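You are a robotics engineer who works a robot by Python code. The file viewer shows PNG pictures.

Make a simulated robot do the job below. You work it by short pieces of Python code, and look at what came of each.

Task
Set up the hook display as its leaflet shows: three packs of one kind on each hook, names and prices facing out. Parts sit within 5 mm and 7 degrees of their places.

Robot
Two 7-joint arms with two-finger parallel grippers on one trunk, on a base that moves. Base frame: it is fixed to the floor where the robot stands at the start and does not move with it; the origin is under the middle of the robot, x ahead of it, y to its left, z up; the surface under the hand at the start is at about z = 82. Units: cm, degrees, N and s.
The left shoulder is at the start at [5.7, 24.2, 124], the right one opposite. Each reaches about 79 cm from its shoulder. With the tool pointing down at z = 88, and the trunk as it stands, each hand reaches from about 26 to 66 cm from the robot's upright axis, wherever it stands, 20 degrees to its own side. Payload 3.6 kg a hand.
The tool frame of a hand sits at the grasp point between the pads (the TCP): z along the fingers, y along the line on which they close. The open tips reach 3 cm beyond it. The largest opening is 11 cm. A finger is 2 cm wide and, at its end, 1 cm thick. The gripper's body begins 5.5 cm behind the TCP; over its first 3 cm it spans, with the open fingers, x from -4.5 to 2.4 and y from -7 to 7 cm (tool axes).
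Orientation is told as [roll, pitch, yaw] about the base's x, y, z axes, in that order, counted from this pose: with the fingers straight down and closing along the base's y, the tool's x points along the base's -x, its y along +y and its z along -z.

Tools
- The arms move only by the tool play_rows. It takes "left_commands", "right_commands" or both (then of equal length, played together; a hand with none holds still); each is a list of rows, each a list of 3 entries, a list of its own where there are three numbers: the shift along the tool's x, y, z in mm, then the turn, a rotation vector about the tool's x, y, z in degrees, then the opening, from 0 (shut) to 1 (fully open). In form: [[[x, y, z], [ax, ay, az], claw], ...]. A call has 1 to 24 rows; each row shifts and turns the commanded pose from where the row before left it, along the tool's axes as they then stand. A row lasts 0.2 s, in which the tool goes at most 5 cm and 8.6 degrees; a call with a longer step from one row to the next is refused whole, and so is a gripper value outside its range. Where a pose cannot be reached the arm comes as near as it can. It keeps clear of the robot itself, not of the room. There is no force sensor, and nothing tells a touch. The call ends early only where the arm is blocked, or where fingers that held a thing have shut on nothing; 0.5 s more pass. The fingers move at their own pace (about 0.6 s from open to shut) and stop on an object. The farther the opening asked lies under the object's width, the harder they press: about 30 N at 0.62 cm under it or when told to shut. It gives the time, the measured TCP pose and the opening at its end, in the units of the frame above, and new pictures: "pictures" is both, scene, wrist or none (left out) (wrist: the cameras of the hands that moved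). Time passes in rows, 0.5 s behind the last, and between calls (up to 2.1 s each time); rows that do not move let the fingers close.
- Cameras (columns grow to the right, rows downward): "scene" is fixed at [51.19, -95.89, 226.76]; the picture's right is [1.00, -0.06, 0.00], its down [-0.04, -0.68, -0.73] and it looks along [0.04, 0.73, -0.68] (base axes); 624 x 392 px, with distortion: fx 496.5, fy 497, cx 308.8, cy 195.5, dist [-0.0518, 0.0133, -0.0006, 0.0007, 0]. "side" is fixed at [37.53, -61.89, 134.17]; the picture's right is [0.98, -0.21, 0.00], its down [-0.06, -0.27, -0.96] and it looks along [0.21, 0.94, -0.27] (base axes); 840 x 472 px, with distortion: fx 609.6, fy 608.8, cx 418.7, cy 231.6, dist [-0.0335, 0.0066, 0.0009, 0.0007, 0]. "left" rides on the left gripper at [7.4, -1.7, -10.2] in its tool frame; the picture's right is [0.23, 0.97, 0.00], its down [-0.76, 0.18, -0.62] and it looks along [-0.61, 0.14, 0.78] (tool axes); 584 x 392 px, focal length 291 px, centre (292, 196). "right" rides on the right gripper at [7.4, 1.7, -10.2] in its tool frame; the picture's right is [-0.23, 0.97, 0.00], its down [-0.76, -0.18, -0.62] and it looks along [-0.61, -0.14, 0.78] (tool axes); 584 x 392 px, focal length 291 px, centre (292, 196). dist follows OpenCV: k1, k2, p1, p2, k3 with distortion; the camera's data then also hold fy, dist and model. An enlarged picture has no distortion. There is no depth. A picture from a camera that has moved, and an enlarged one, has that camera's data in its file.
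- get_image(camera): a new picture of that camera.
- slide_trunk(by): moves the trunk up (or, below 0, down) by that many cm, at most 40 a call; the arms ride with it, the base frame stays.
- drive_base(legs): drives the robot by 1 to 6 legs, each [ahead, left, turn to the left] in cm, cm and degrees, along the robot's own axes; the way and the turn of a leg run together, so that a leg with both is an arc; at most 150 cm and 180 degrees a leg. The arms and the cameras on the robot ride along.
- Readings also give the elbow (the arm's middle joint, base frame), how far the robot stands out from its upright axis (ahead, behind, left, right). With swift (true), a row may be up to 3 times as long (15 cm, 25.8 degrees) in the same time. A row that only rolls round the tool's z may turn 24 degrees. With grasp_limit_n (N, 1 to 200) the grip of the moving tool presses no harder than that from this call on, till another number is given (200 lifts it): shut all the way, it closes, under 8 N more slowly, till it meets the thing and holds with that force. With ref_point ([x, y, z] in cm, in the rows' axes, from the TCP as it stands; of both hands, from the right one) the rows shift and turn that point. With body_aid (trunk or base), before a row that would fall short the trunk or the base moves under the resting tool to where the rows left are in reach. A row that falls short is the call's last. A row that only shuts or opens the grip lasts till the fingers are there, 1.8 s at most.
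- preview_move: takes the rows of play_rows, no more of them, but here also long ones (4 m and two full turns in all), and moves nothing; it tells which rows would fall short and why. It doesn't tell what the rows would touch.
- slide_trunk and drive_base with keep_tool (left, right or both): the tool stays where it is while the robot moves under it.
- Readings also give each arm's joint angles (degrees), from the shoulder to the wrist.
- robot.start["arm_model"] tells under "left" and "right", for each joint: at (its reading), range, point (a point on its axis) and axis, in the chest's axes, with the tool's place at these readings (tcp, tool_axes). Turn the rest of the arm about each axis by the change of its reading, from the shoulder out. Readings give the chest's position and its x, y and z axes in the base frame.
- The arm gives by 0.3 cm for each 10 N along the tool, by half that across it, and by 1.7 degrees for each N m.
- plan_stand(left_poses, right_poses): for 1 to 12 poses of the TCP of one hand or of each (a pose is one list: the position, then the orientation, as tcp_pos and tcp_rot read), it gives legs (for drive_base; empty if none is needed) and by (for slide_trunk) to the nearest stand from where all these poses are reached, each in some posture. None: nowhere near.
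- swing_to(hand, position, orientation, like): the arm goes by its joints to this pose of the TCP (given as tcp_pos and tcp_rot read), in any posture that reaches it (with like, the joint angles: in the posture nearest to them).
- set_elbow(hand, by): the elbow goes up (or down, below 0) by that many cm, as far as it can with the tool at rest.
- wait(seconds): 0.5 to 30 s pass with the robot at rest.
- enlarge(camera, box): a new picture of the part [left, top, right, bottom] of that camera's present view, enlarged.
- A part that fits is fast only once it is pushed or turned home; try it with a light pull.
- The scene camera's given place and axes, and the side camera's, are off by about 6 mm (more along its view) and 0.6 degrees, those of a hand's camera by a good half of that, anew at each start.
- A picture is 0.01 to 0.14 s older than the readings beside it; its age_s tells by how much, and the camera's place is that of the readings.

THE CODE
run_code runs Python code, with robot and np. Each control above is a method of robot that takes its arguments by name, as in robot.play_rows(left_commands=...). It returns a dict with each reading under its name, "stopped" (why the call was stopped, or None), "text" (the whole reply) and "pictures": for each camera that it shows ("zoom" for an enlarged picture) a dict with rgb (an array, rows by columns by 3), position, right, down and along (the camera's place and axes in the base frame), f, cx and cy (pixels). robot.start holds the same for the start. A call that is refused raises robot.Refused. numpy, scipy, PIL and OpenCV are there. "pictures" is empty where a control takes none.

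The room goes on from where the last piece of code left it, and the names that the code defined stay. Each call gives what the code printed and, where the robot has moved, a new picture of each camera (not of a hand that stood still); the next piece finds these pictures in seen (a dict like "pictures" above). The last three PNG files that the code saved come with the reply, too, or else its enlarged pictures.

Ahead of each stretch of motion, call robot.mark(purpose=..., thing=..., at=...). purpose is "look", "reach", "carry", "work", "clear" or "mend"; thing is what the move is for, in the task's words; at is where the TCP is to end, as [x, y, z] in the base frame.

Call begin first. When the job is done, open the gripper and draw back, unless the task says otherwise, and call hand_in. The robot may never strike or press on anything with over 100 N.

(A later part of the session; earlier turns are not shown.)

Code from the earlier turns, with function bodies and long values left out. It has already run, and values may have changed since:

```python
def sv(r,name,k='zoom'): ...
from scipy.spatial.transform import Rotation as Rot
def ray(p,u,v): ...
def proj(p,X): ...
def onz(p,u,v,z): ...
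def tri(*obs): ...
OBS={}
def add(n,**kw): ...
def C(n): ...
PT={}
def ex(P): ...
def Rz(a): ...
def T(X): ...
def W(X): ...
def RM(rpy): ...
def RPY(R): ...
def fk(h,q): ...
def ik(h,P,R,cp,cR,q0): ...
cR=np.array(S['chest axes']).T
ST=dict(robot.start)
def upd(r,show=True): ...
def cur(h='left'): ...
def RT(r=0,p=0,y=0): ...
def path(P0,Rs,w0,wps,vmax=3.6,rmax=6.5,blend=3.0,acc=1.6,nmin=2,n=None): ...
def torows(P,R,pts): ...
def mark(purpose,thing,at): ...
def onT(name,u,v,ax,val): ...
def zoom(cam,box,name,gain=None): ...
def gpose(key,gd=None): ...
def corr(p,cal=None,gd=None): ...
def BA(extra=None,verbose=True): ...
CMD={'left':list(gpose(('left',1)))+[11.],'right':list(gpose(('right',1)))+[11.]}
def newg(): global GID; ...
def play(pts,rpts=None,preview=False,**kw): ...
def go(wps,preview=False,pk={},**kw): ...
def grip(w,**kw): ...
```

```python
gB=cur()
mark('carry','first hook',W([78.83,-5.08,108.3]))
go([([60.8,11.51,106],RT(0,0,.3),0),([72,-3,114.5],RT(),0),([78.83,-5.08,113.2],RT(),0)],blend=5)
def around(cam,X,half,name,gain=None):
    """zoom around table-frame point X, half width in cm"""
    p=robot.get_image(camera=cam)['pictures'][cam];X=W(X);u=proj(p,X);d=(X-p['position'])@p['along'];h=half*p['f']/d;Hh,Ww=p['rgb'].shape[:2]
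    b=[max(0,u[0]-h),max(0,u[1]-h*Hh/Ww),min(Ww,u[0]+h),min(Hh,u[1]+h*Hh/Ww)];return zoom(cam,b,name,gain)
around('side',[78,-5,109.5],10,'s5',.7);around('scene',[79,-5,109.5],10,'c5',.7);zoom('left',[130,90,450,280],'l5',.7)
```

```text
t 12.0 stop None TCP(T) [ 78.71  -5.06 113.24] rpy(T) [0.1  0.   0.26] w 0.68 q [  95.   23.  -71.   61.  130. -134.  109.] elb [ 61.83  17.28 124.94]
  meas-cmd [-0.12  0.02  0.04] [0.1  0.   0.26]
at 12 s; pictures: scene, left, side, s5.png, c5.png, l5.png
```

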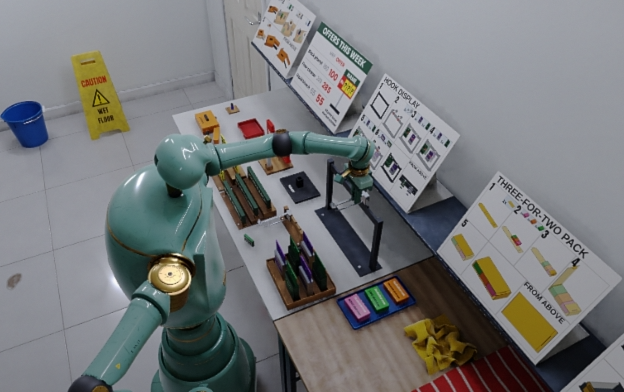

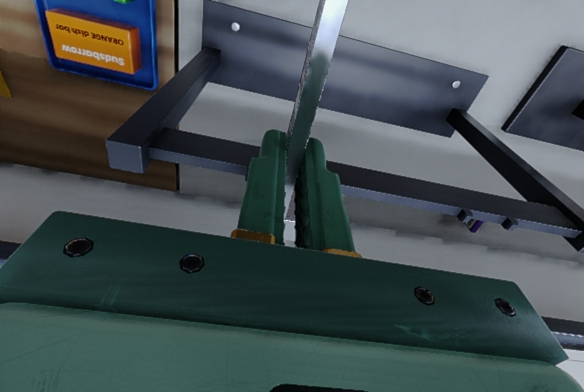

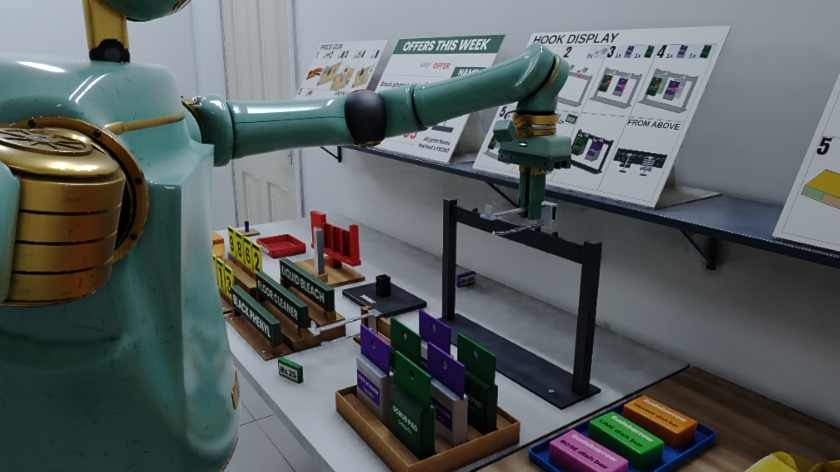

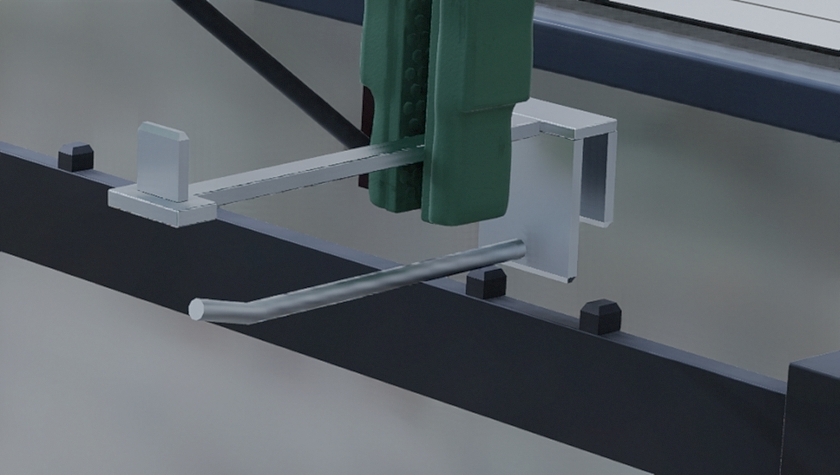

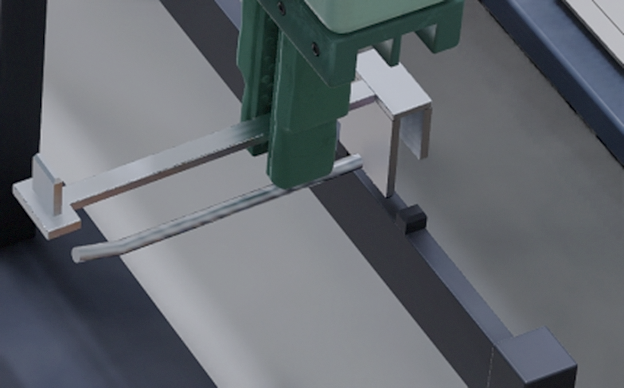

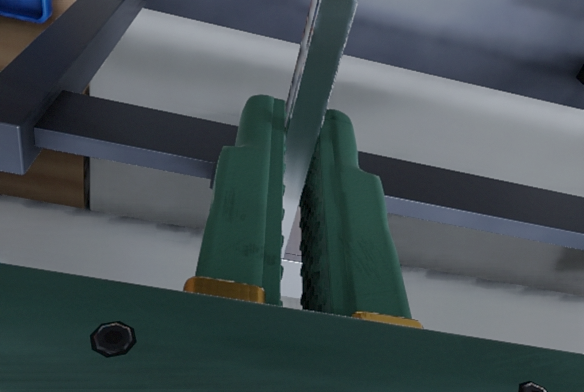

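```python
def tT(**kw):
    X,e=tri(*[(C(k),*v) for k,v in kw.items()]);return T(X),e
for n,a,b in [('sfr',(574,127),(393,114)),('srr',(616,119),(431,100)),('plate',(573,281),(389,197)),('pipfr',(597,336),(405,235)),('piprr',(620,331),(427,227)),('postfl',(789,364),(495,344)),('tip',(196,309),(76,255)),('pfl',(108,190),(13,186)),('pfr',(177,212),(48,232))]: print(n,tT(s5=a,c5=b))
zoom('left',[90,110,190,185],'l5a',.7);zoom('left',[440,185,540,245],'l5b',.6);zoom('left',[190,0,500,130],'l5c',.8)
print(proj(C('l5a'),PT['postR']),proj(C('l5b'),[PT['pip1'],PT['pip2']]),proj(C('l5c'),[PT['fsL'],PT['fbfl']]))
```

```text
sfr (array([ 81.66,  -6.51, 112.08]), [0.0, 0.0])
srr (array([ 83.1 ,  -6.49, 112.09]), [0.01, 0.01])
plate (array([ 81.93,  -6.5 , 108.21]), [0.04, 0.04])
pipfr (array([ 82.28,  -7.12, 106.9 ]), [0.01, 0.01])
piprr (array([ 83.13,  -7.08, 106.87]), [0.0, 0.0])
postfl (array([ 81.79, -13.41, 107.83]), [0.0, 0.0])
tip (array([ 71.07,  -5.05, 108.87]), [0.0, 0.0])
pfl (array([ 69.26,  -3.94, 111.72]), [0.01, 0.01])
pfr (array([ 69.32,  -6.24, 111.69]), [0.0, 0.0])
[210.83 258.35] [[427.6  274.  ]
 [166.12 227.41]] [[503.23 159.13]
 [565.28 143.78]]
at 12 s; pictures: l5a.png, l5b.png, l5c.png
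```

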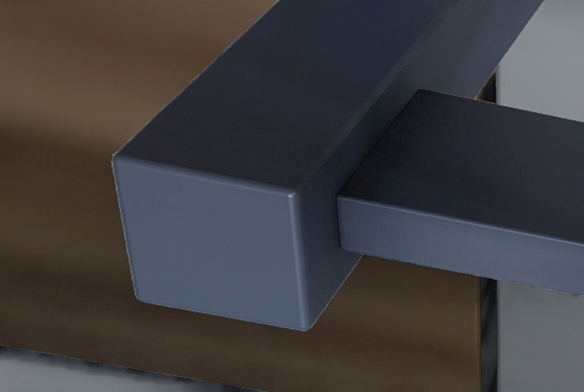

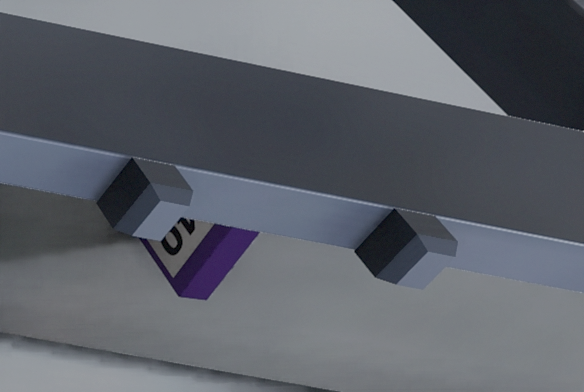

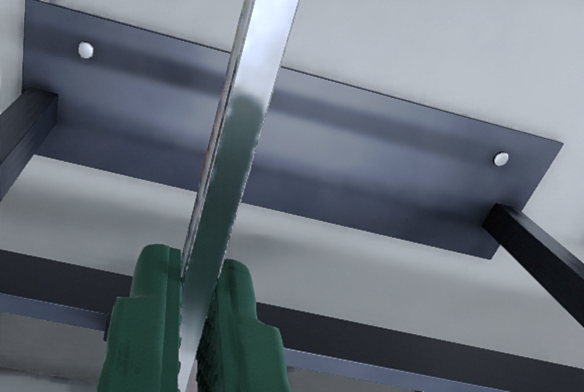

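```python
around('side',[82.6,-10,108.5],6.5,'s5b',.6);around('scene',[82.6,-10,108.5],9,'c5b',.6);around('side',[82.6,15,107.5],7,'s5c',.6)
```

```text
at 12 s; pictures: s5b.png, c5b.png, s5c.png
```

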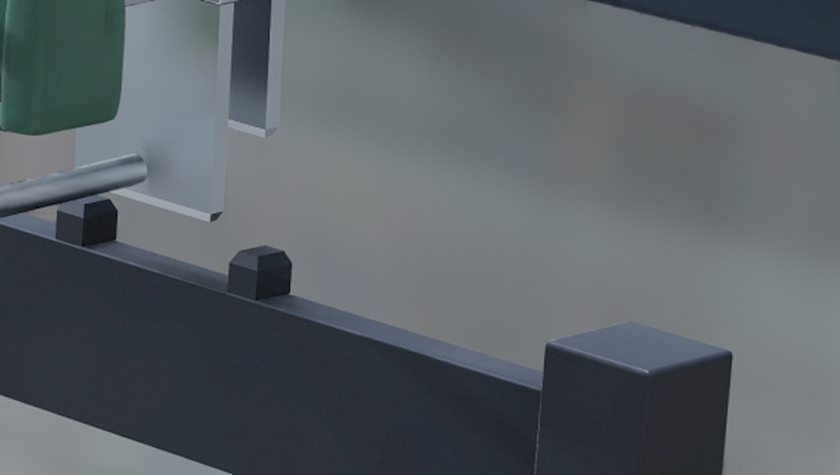

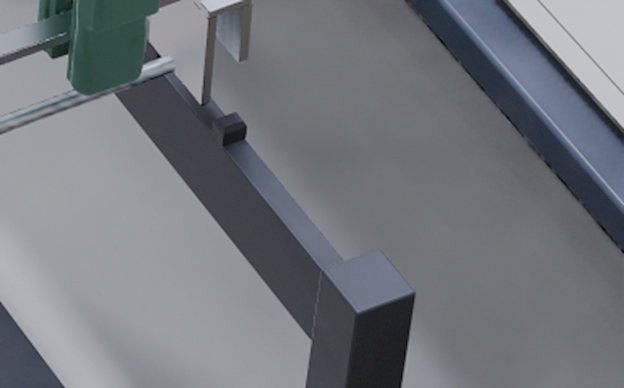

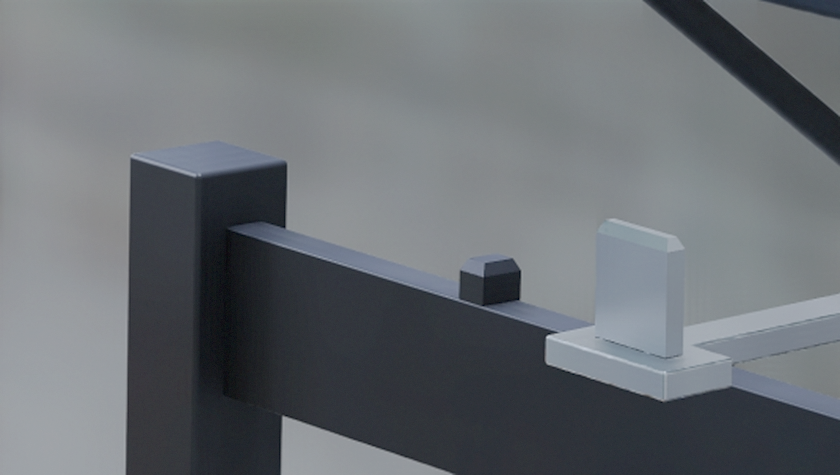

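```python
add('Rfl',s5b=(546,341),c5b=(322,269),l5a=(297,193));add('Rfr',s5b=(647,372),c5b=(358,313),l5a=(112,156));add('Rrr',s5b=(734,352),c5b=(416,293),l5a=(136,301));add('Rrl',s5b=(632,321),c5b=(379,249),l5a=(309,331))
add('p4fr',s5b=(256,300),c5b=(223,147));add('p4rr',s5b=(290,293),c5b=(245,138));add('p4fl',s5b=(228,291),c5b=(212,134))
add('p1fr',s5c=(483,306),l5b=(397,208));add('p1rr',s5c=(520,300),l5b=(355,251))
OBS['pip1']=dict(s5c=(490,258),l5b=(426,271));add('pip2',l5b=(163,221));OBS['pip2'].pop('c_bar');OBS['pip2'].pop('s_bar');add('pip2',s5=(75.5,146))
OBS['pip4']=dict(s5b=(261,250),c5b=(230,119));OBS['pip3'].pop('s_bar');add('pip3',s5b=(86,200))
add('fsL',l5c=(501,159));add('fbfl',l5c=(562,144));add('fbrl',l5c=(491,259));add('fsR',l5c=(85,50),c_base=(352,307),c_pack=(574,177))
add('pt_fr',l5b=(181,297));add('pt_rr',l5b=(207,299))
BA(ex)
for n in ['Rfl','Rfr','Rrr','Rrl','postR','postL','p4fr','p4rr','p4fl','p1fr','p1rr','pip1','pip2','pip3','pip4','fsL','fsR','Bsfl','Bsrr']: print(n,T(PT[n]))
for n,a,b in [('sfr',(574,127),(393,114)),('srr',(616,119),(431,100)),('plate',(573,281),(389,197)),('tip',(196,309),(76,255)),('pfl',(108,190),(13,186)),('pfr',(177,212),(48,232))]: print(n,tT(s5=a,c5=b))
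print([onT('l5a',*uv,2,106.9) for uv in [(338,195),(339,247)]])
print(proj(C('s5b'),W(onT('s_bar',780,294,2,107.9))),proj(C('c5b'),W(onT('c_bar',441,322,2,107.9))))
```

```text
{'scene': array([ 0.17,  0.09,  0.24, -0.31,  0.13, -0.19]), 'side': array([-0.12,  0.03,  0.02, -0.02,  0.11, -0.13]), 'left': array([0.03, 0.01, 0.24, 0.25, 0.19, 0.14]), 'right': array([ 0.06,  0.04,  0.15,  0.01, -0.1 ,  0.21])}
{('left', 0): array([ 0.05, -0.01,  0.04, -0.03, -0.01, -0.03]), ('left', 1): array([ 0.  ,  0.  , -0.05,  0.06,  0.05,  0.02]), ('right', 0): array([ 0.01,  0.  , -0.  ,  0.01,  0.  , -0.05]), ('right', 1): array([-0.09, -0.01, -0.18, -0.04,  0.01,  0.12]), ('left', 2): array([ 0.02, -0.01,  0.04, -0.  , -0.02, -0.03]), ('left', 5): array([ 0.  ,  0.03,  0.12, -0.01,  0.02,  0.04])}
TO [ 0.04 -0.02  0.02  0.03 -0.03 -0.02 -0.05  0.   -0.03 -0.02  0.03 -0.
 -0.03  0.01 -0.03  0.   -0.01  0.01  0.04 -0.01  0.02 -0.02]
c_pack [('G1r', array([-0.5 ,  3.56]))]
l5b [('pip2', array([ 4.71, -0.18]))]
l_ptag [('pb_rl', array([-3.67, -1.32]))]
s5 [('pip2', array([89.03, 22.03]))]
Rfl [ 81.64 -13.51 107.84]
Rfr [ 81.61 -15.46 107.85]
Rrr [ 83.56 -15.48 107.84]
Rrl [ 83.57 -13.53 107.83]
postR [ 82.51 -14.53 107.85]
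postL [ 82.55  20.62 107.84]
p4fr [ 82.19  -7.22 106.87]
p4rr [ 82.99  -7.19 106.85]
p4fl [ 82.17  -6.63 106.88]
p1fr [ 82.21  12.73 106.82]
p1rr [ 83.02  12.73 106.81]
pip1 [ 82.58  12.99 107.54]
pip2 [ 82.5    9.12 107.65]
pip3 [ 82.38  -3.21 107.59]
pip4 [ 82.55  -6.92 107.58]
fsL [78.47 18.01 82.69]
fsR [ 78.48 -12.03  82.82]
Bsfl [63.78 13.04 88.57]
Bsrr [65.17 10.01 88.69]
sfr (array([ 81.61,  -6.56, 112.  ]), [0.01, 0.01])
srr (array([ 83.05,  -6.54, 112.01]), [0.01, 0.01])
plate (array([ 81.88,  -6.54, 108.14]), [0.04, 0.04])
tip (array([ 71.02,  -5.09, 108.82]), [0.01, 0.01])
pfl (array([ 69.22,  -3.98, 111.67]), [0.01, 0.01])
pfr (array([ 69.27,  -6.28, 111.64]), [0.0, 0.0])
[array([ 82.16, -13.44, 106.9 ]), array([ 82.91, -13.47, 106.9 ])]
[732.48 353.4 ] [414.9  288.58]
at 12 s; pictures: none, as the robot has not moved
```

```python
OBS['pip2']=dict(l5b=(163,221),s_bar=(252,154))
go([([79.07,-5.06,111.2],RT(0,0,-.3),0),([79.07,-5.06,108.3],RT(0,0,-.3),0)],vmax=1.0,blend=.7)
around('side',[78,-5,106],9,'s6',.7);around('scene',[79,-5,106],9,'c6',.7)
```

```text
t 13.6 stop None TCP(T) [ 78.31  -5.08 109.05] rpy(T) [-0.3  -0.6  -0.34] w 0.76 q [  90.   24.  -70.   63.  123. -129.  105.] elb [ 61.27  17.72 122.17]
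  meas-cmd [-0.76 -0.02  0.75] [-0.3  -0.6  -0.04]
at 14 s; pictures: scene, left, side, s6.png, c6.png
```

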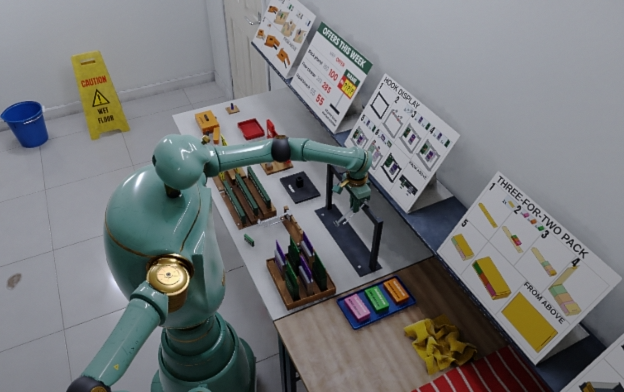

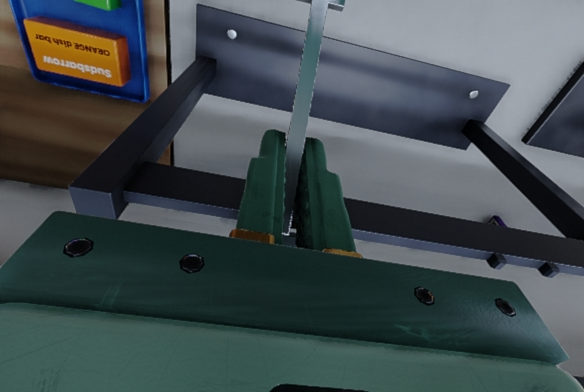

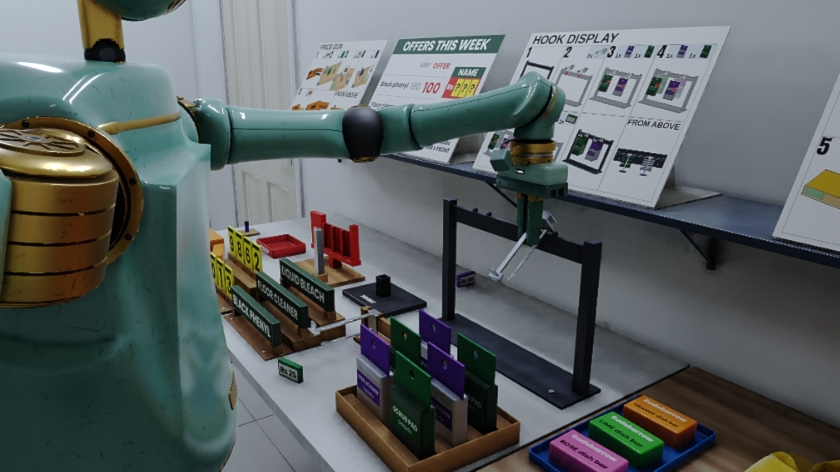

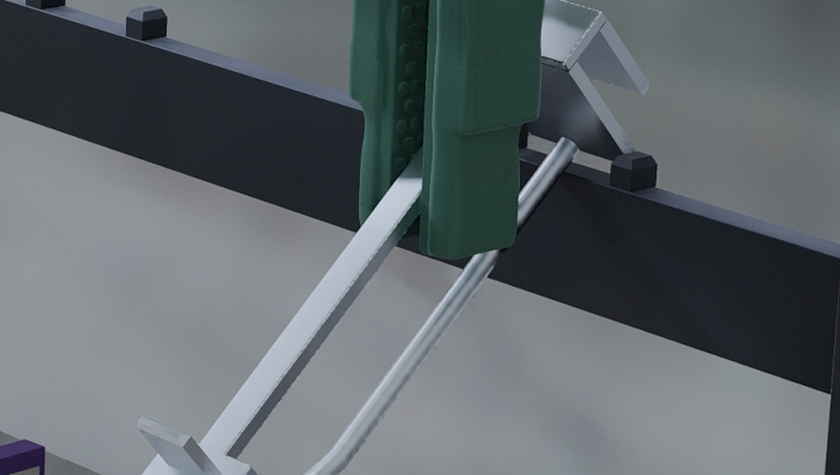

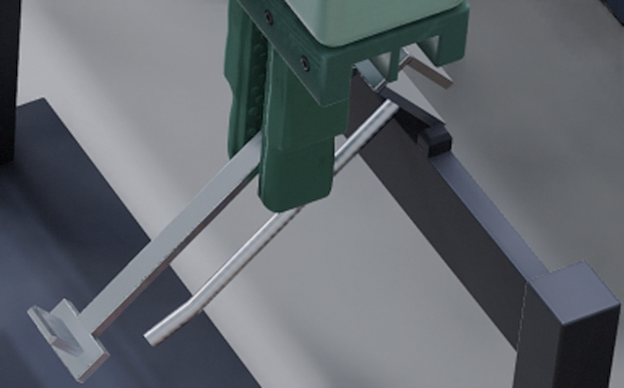

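```python
print(ST['robot x, y, heading'],ST['chest position'],ST['chest axes'])
mark('mend','first hook',W([77.0,-5.06,110.0]))
go([([77.0,-5.06,110.0],RT(0,0,-.3),0)],vmax=1.0)
print(ST['robot x, y, heading'],ST['chest position'],ST['chest axes'])
around('side',[77,-5,105.5],11,'s7',.7);around('scene',[77,-5,105.5],10,'c7',.7)
```

```text
[15.24, 6.04, -0.0] [18.29, 5.82, 124.41] [[0.9951, -0.0031, -0.0989], [0.0033, 1.0, 0.0013], [0.0989, -0.0016, 0.9951]]
t 14.8 stop None TCP(T) [ 76.93  -5.21 110.1 ] rpy(T) [ 0.    0.   -0.24] w 0.74 q [  92.   26.  -72.   69.  127. -130.  111.] elb [ 61.92  18.78 122.5 ]
  meas-cmd [-0.07 -0.15  0.1 ] [0.   0.   0.06]
[15.26, 6.05, -0.0] [18.66, 5.93, 124.39] [[0.9948, -0.0032, -0.1018], [0.0032, 1.0, 0.0002], [0.1018, -0.0005, 0.9948]]
at 15 s; pictures: scene, left, side, s7.png, c7.png
```

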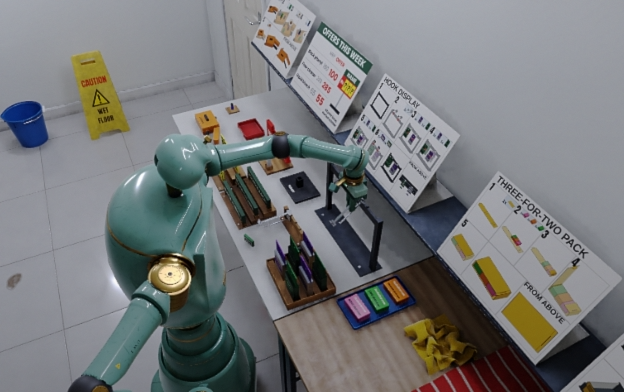

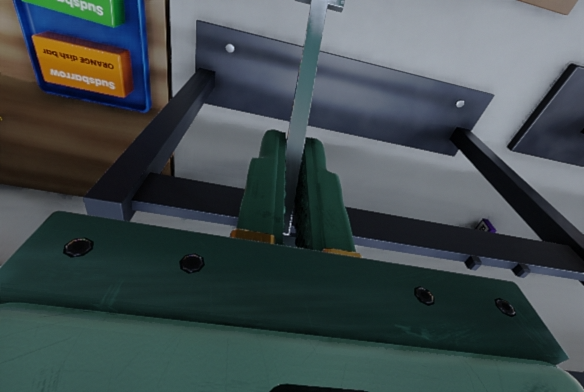

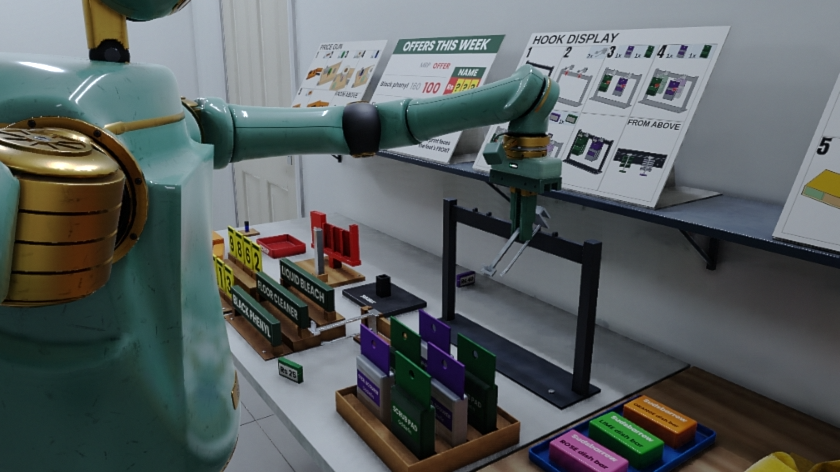

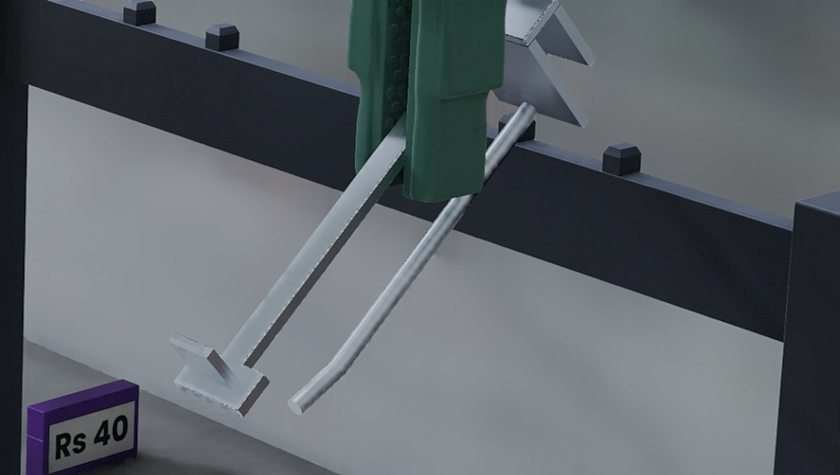

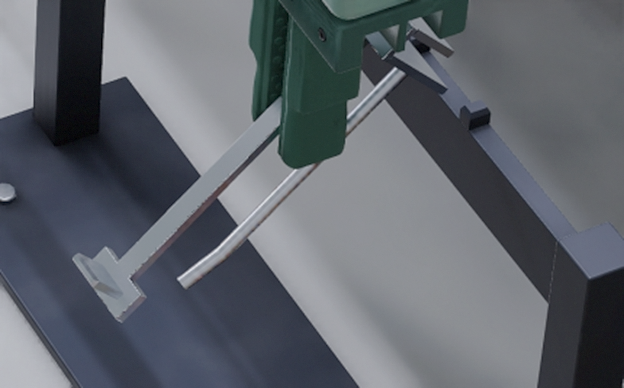

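```python
a=[tT(s5=u,c5=v)[0] for u,v in [((196,309),(76,255)),((177,212),(48,232)),((573,281),(389,197)),((574,127),(393,114))]]
b=[tT(s7=u,c7=v)[0] for u,v in [((295,406),(183,284)),((238,410),(117,319)),((587,126),(445,91))]];b.append(onT('s7',524,39,1,b[2][1]))
print(np.array(b))
a=np.array(a)-T(gpose(('left',5))[0]);b=np.array(b)-T(cur()[0]);print(a,b,sep='\n')
ca=a[:,0]+1j*a[:,2];cb=b[:,0]+1j*b[:,2];r=np.sum((cb-cb.mean())*np.conj(ca-ca.mean()));r/=abs(r);t=cb.mean()-r*ca.mean()
print(np.degrees(np.angle(r)),'pivot',t/(1-r),abs(cb-r*ca-t))
print('lip',onT('s7',594,65,1,-6.6)-T(cur()[0]),onT('s5',607,226,1,-6.55)-T(gpose(('left',5))[0]))
```

```text
[[ 73.06  -4.94 101.58]
 [ 69.92  -6.2  102.51]
 [ 81.7   -6.37 108.13]
 [ 79.19  -6.37 110.85]]
[[-7.7  -0.07 -4.54]
 [-9.45 -1.25 -1.72]
 [ 3.16 -1.52 -5.22]
 [ 2.89 -1.53 -1.35]]
[[-3.87  0.27 -8.52]
 [-7.01 -0.98 -7.59]
 [ 4.76 -1.16 -1.97]
 [ 2.26 -1.16  0.75]]
40.469457895061026 pivot (-0.34327846842269744-1.3143185089609093j) [0.04 0.06 0.1  0.12]
lip [ 4.69 -1.39 -0.25] [ 4.27 -1.52 -4.01]
at 15 s; pictures: none, as the robot has not moved
```

```python
def Ry(a): return Rot.from_euler('y',a,degrees=True).as_matrix()
e=Ry(18)@np.array([4.76,0,-1.97]);P1=np.array([82.18-.2,-5.03,105.85])-e;print(P1)
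wp=[(P1+[-.7,0,.2],RT(0,18,-.3),0),(P1,RT(0,18,-.3),0)]
go(wp+[(P1+[1.2,0,1.6],RT(0,18,-.3),0),(P1+[1.2,0,-1.2],RT(0,18,-.3),0)],preview=True,vmax=1.5,rmax=5,blend=.3)
cp=np.array(ST['chest position']);q,err=ik('left',W(P1+[1.2,0,1.6]),RT(0,18,0),cp,cR,np.array(ST['left_joint angles']));print(q,err,T(cp+fk('left',q)[2]@cR.T))
```

```text
[ 78.06  -5.03 109.19]
9 every row is in reach
[  97.57    3.99  -66.37   14.18  137.1  -147.52   93.81] 0.02315028676173894 [[ 27.9   13.71 124.21]
 [ 30.48  19.99 124.22]
 [ 39.36  17.05 124.49]
 [ 59.21   7.65 126.31]
 [ 68.53   5.11 126.37]
 [ 85.1   -5.01 128.86]
 [ 83.41  -5.02 123.63]]
at 15 s; pictures: scene, side
```

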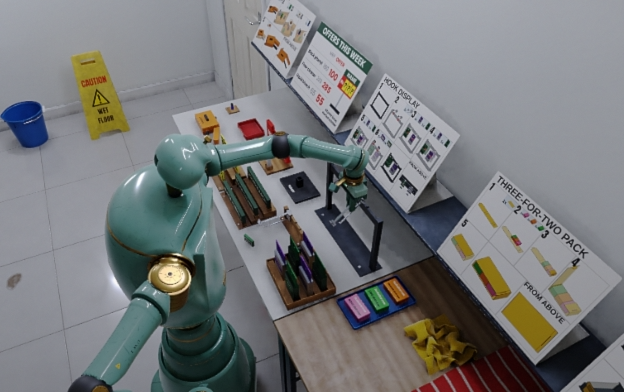

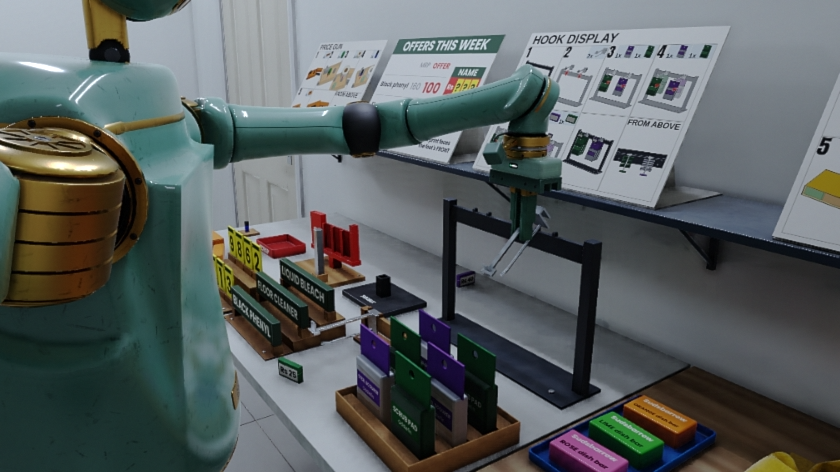

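```python
e=Ry(14)@np.array([4.76,0,-1.97]);P1=np.array([82.18-.2,-5.0,105.85])-e;print(P1)
mark('mend','first hook',W(P1+[1.25,0,1.9]))
go([(P1+[-.7,0,.2],RT(0,14,-.3),0),(P1,RT(0,14,-.3),0)],vmax=1.5,rmax=4,blend=.3)
around('side',[77,-5,106],9,'s8',.7);around('scene',[77,-5,106],10,'c8',.7)
```

```text
[ 77.84  -5.   108.91]
t 16.2 stop None TCP(T) [ 77.57  -4.95 109.06] rpy(T) [ 0.1  13.9  -0.34] w 0.74 q [  93.   18.  -74.   47.  141. -138.  105.] elb [ 61.76  14.6  123.31]
  meas-cmd [-0.27  0.05  0.15] [ 0.1  -0.1  -0.06]
at 16 s; pictures: scene, left, side, s8.png, c8.png
```

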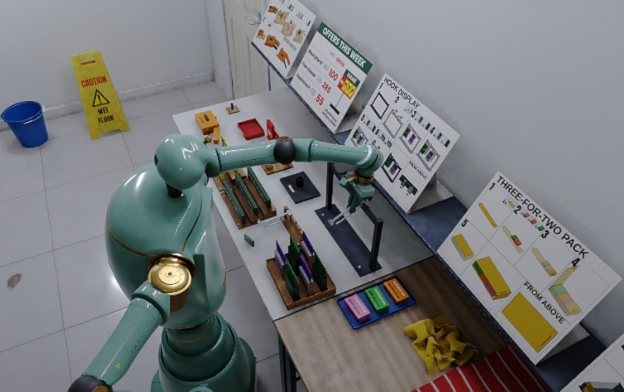

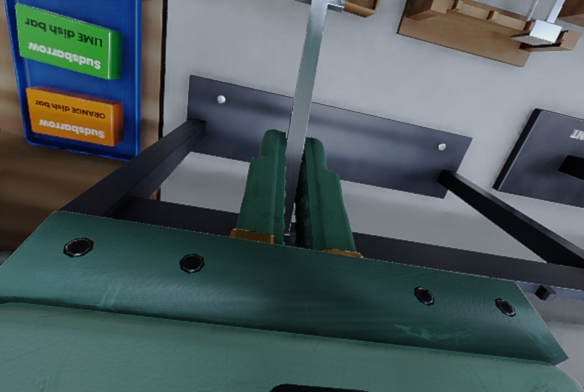

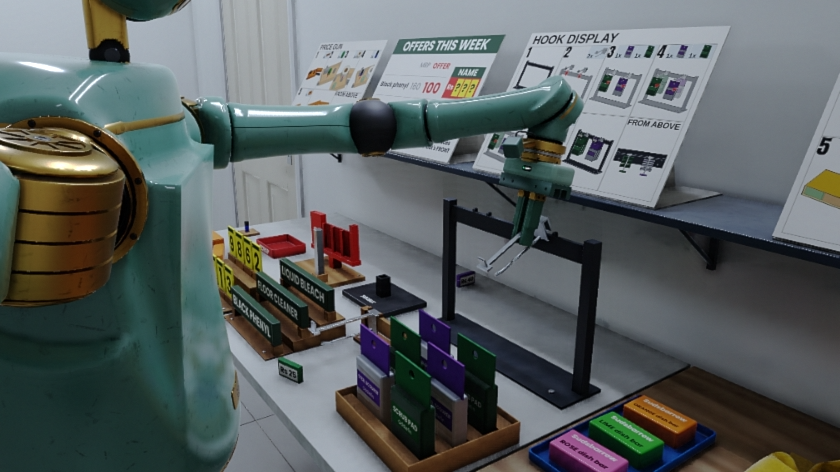

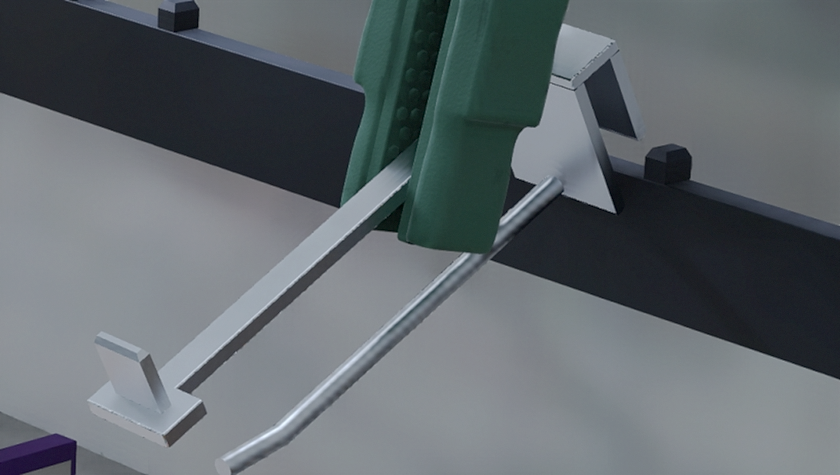

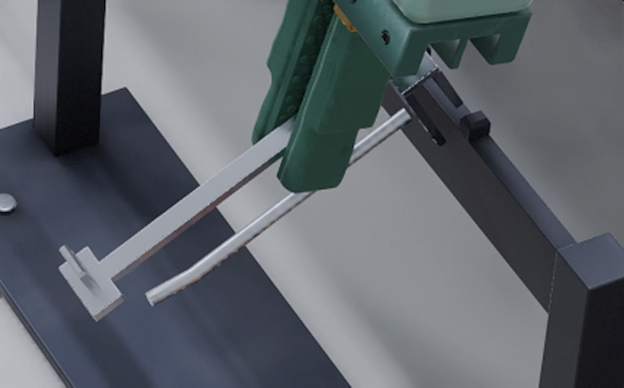

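```python
print('edge',tT(s8=(622,211),c8=(444,142)),'tip',tT(s8=(223,466),c8=(151,299)),'pfr',tT(s8=(164,436),c8=(95,316)))
print([onT('s8',*u,1,-6.47) for u in [(622,211),(571,82),(615,41),(640,140)]])
print(ST['chest position'],ST['chest axes'])
```

```text
edge (array([ 81.92,  -6.24, 106.08]), [0.03, 0.03]) tip (array([ 71.91,  -4.83, 101.79]), [0.02, 0.02]) pfr (array([ 69.13,  -6.04, 103.37]), [0.01, 0.01])
[array([ 81.72,  -6.47, 106.16]), array([ 79.9 ,  -6.47, 109.33]), array([ 81.17,  -6.47, 110.05]), array([ 82.14,  -6.47, 107.69])]
[18.66, 5.95, 124.39] [[0.9948, -0.0032, -0.1018], [0.0032, 1.0, 0.0], [0.1018, -0.0004, 0.9948]]
at 16 s; pictures: none, as the robot has not moved
```

```python
print('pip',tT(s8=(666,185),c8=(470,142)),T(PT['p4fr']))
P2=P1+[.38,-.05,-.35]
arc=lambda f:P2+4.76*np.array([np.cos(np.radians(16))-np.cos(np.radians(f)),0,np.sin(np.radians(f))-np.sin(np.radians(16))])
Rm=RT(0,14,-.3)
play([(W(P1+[.1,-.05,-.3]),Rm,0),(W(P1+[.25,-.05,-.35]),Rm,0)]+[(W(arc(f)),Rm,0) for f in (16,19,22.5,26,29.5,33,36)],grasp_limit_n=10)
around('side',[77,-5,107],9,'s9',.7);around('scene',[77,-5,107],10,'c9',.7)
```

```text
pip (array([ 82.23,  -7.22, 106.84]), [0.01, 0.01]) [ 82.19  -7.22 106.87]
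t 18.5 stop None TCP(T) [ 78.75  -5.02 110.09] rpy(T) [ 0.2  14.1  -0.14] w 0.78 q [  95.   15.  -74.   38.  142. -140.  102.] elb [ 61.    13.06 124.49]
  meas-cmd [-0.19  0.03  0.04] [0.19 0.1  0.11]
at 18 s; pictures: scene, left, side, s9.png, c9.png
```

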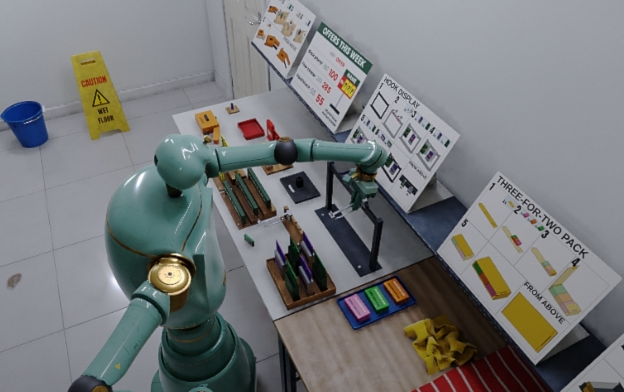

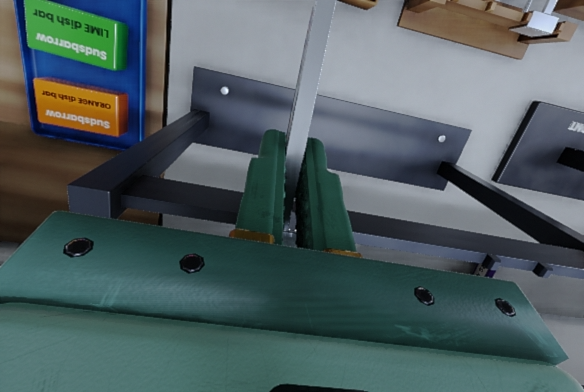

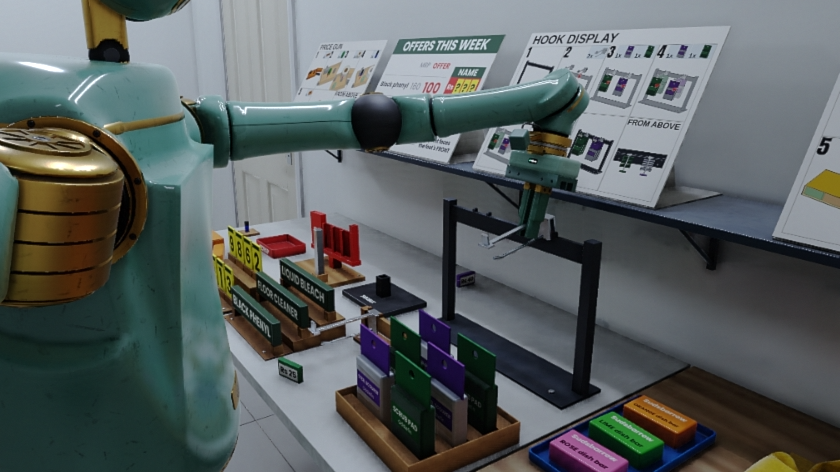

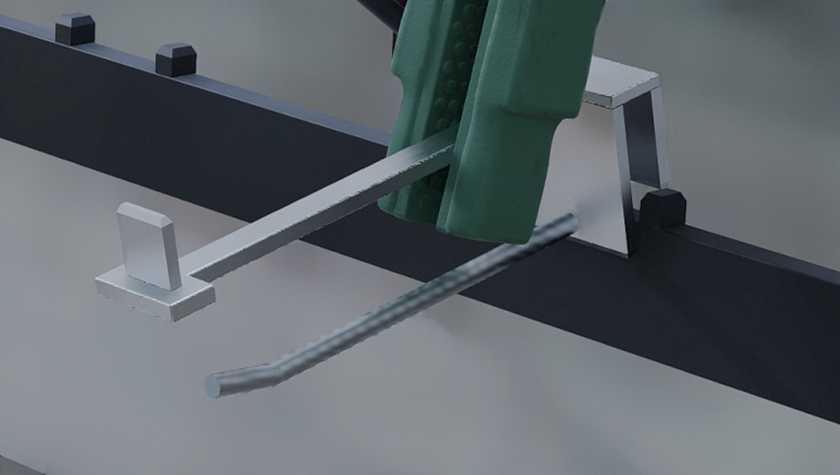

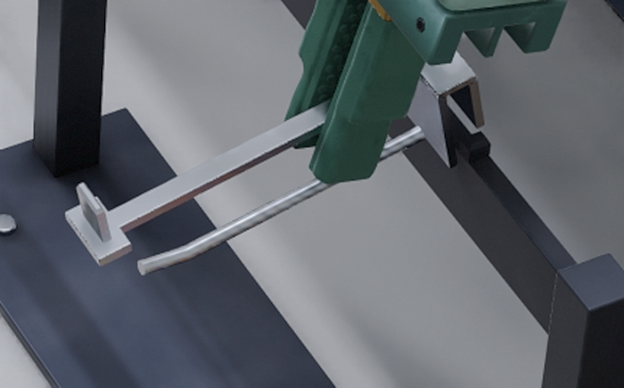

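```python
A0=np.array([tT(s5=u,c5=v)[0] for u,v in [((196,309),(76,255)),((177,212),(48,232)),((574,127),(393,114)),((616,119),(431,100))]])
def hookfit(b):
    b=np.array(b);print(b)
    ca=A0[:,0]+1j*A0[:,2];cb=b[:,0]+1j*b[:,2];r=np.sum((cb-cb.mean())*np.conj(ca-ca.mean()));r/=abs(r);t=cb.mean()-r*ca.mean()
    print('tilt',np.degrees(np.angle(r)),abs(cb-r*ca-t),'plate inner bottom',np.round(r*(81.9+108.2j)+t,2),'lip inner bottom',np.round(r*(82.76+109.45j)+t,2))
hookfit([tT(s9=u,c9=v)[0] for u,v in [((212,386),(141,266)),((172,308),(99,259)),((612,98),(439,94)),((659,73),(475,74))]])
print([onT('s9',*u,1,-6.5) for u in [(612,98),(659,73),(636,250)]])
```

```text
[[ 71.35  -4.98 104.69]
 [ 69.09  -6.17 107.1 ]
 [ 81.18  -6.53 109.79]
 [ 82.49  -6.59 110.18]]
tilt 11.118074136591705 [0.01 0.   0.08 0.07] plate inner bottom (82.15+106.17j) lip inner bottom (82.75+107.56j)
[array([ 81.21,  -6.5 , 109.78]), array([ 82.62,  -6.5 , 110.14]), array([ 82.26,  -6.5 , 106.19])]
at 18 s; pictures: none, as the robot has not moved
```

```python
P3=T(CMD['left'][0])
play([(W(P3+np.array([.56,0,.6])*f),Rm,0) for f in (.25,.55,.85,1)])
around('side',[77,-5,107.5],9,'s10',.7);around('scene',[77,-5,107.5],10,'c10',.7)
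```

```text
t 19.8 stop None TCP(T) [ 79.39  -5.11 110.72] rpy(T) [ 0.2  14.1  -0.14] w 0.78 q [  96.   12.  -73.   33.  141. -142.   99.] elb [ 60.79  11.89 125.25]
  meas-cmd [-0.12 -0.06  0.07] [0.19 0.1  0.11]
at 20 s; pictures: scene, left, side, s10.png, c10.png
```

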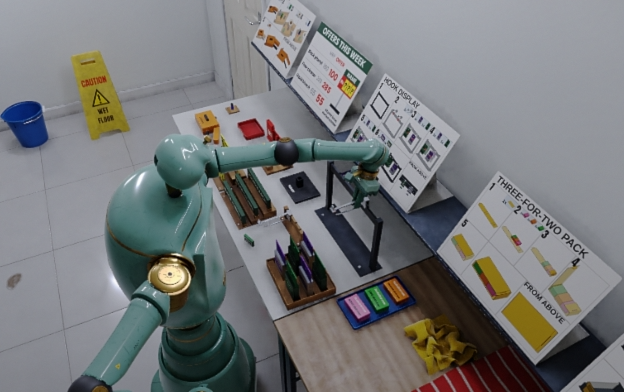

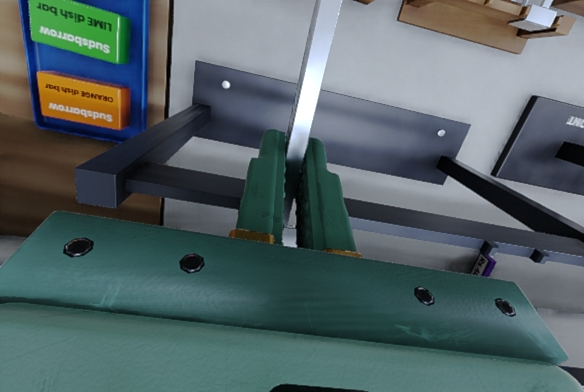

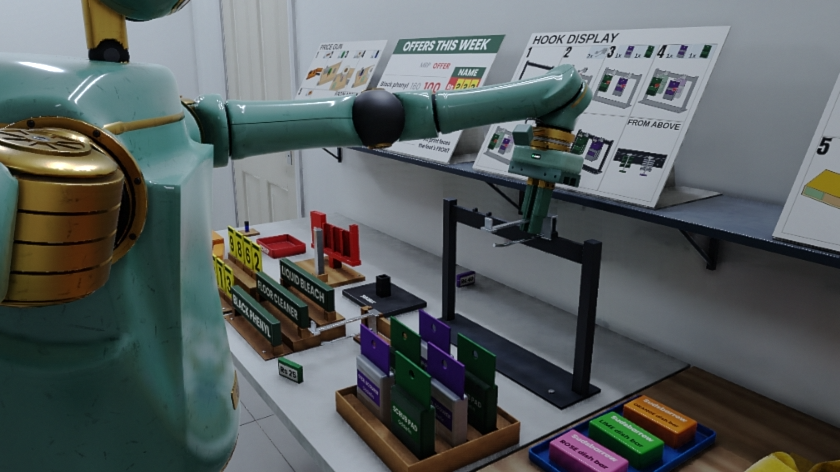

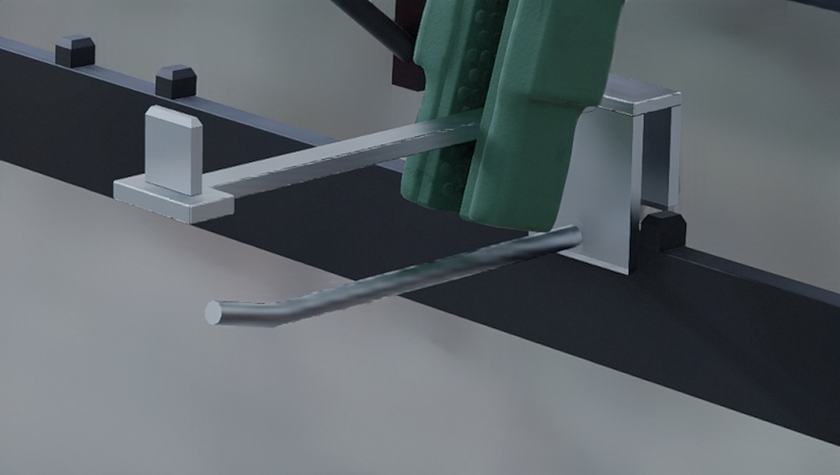

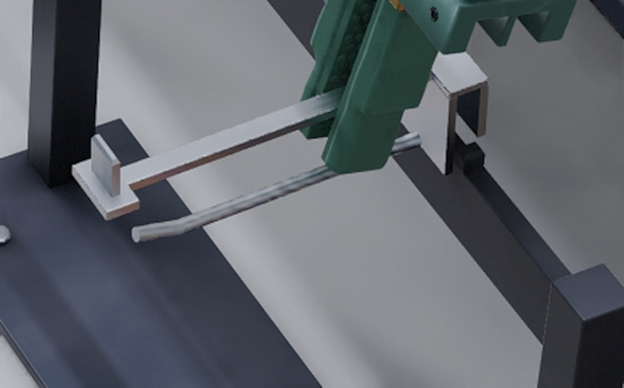

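```python
hookfit([tT(s10=u,c10=v)[0] for u,v in [((213,313),(135,234)),((190,208),(107,212)),((634,102),(449,95)),((681,92),(488,80))]])
print([onT('s10',*u,1,-6.5) for u in [(634,102),(681,92)]],onT('s10',634,102,0,81.88))
```

```text
[[ 71.19  -5.08 106.82]
 [ 69.43  -6.23 109.63]
 [ 81.64  -6.69 110.16]
 [ 83.15  -6.63 110.16]]
tilt 0.7433884230329179 [0.02 0.05 0.07 0.02] plate inner bottom (82.05+106.35j) lip inner bottom (82.89+107.61j)
[array([ 81.85,  -6.5 , 110.09]), array([ 83.31,  -6.5 , 110.11])] [ 81.88  -6.48 110.08]
at 20 s; pictures: none, as the robot has not moved
```

```python
P4=T(CMD['left'][0])+[.04,.03,0];Rm=RT(0,14.6,-.3)
mark('carry','first hook',W(P4+[0,0,-3]))
play([(W(P4+[0,0,-d]),Rm,0) for d in (.15,.5,.9,1.25,1.45)],grasp_limit_n=30)
around('side',[77,-5,107.5],9,'s11',.7);around('scene',[77,-5,107.5],10,'c11',.7)
```

```text
t 21.0 stop None TCP(T) [ 79.45  -4.94 109.19] rpy(T) [ 0.   14.8  -0.14] w 0.71 q [  95.   12.  -73.   32.  139. -140.   97.] elb [ 61.    11.55 124.27]
  meas-cmd [-0.1   0.08 -0.01] [0.   0.2  0.16]
at 21 s; pictures: scene, left, side, s11.png, c11.png
```

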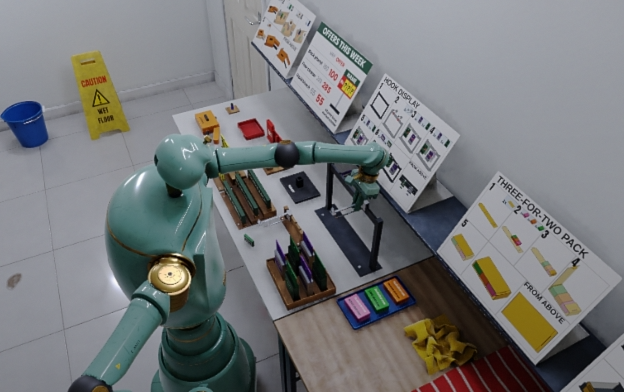

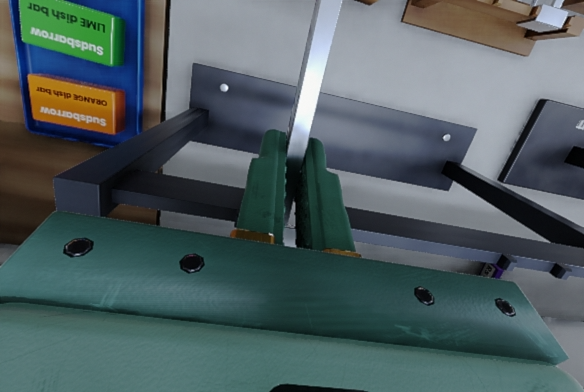

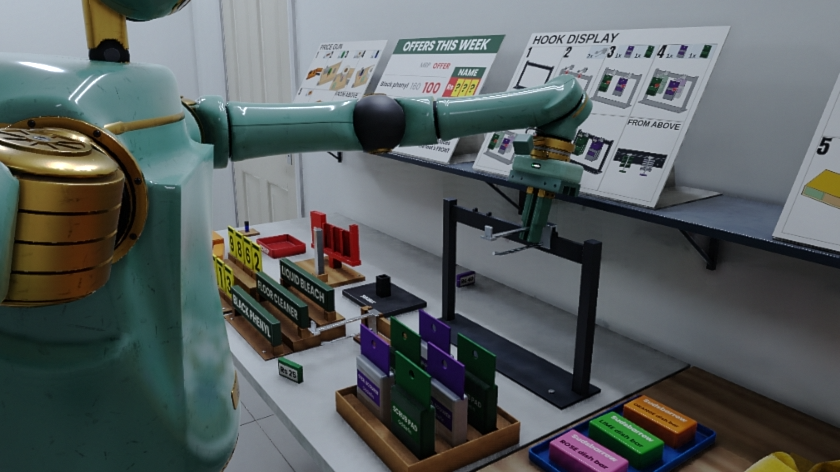

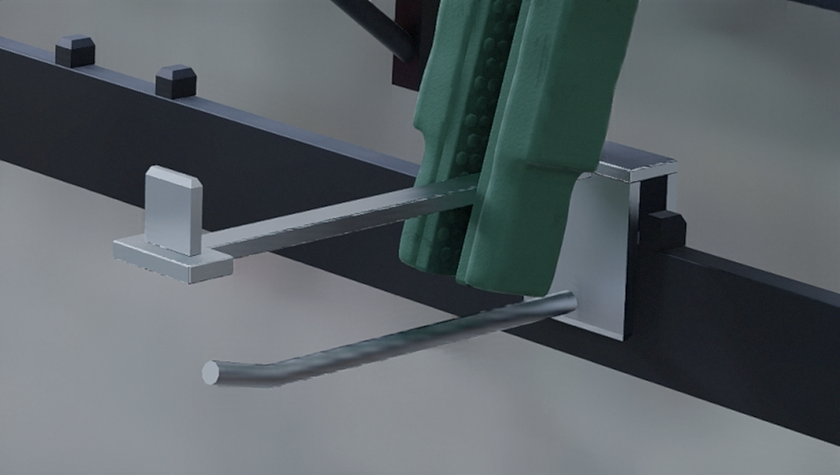

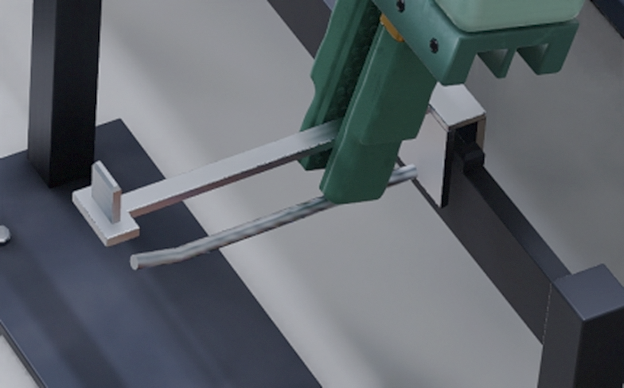

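```python
print(onT('s11',630,171,0,81.88))
play([(W(P4+[0,0,-d]),Rm,0) for d in (1.8,2.3,2.75,3.0)])
around('side',[77,-5,106],9,'s12',.7);around('scene',[77,-5,106],10,'c12',.7)
```

```text
[ 81.88  -6.49 108.54]
t 22.1 stop None TCP(T) [ 79.31  -5.02 107.87] rpy(T) [-0.1  14.7  -0.04] w 0.71 q [  93.   12.  -73.   32.  136. -137.   95.] elb [ 60.81  11.62 123.47]
  meas-cmd [-0.23 -0.    0.22] [-0.1   0.1   0.28]
at 22 s; pictures: scene, left, side, s12.png, c12.png
```

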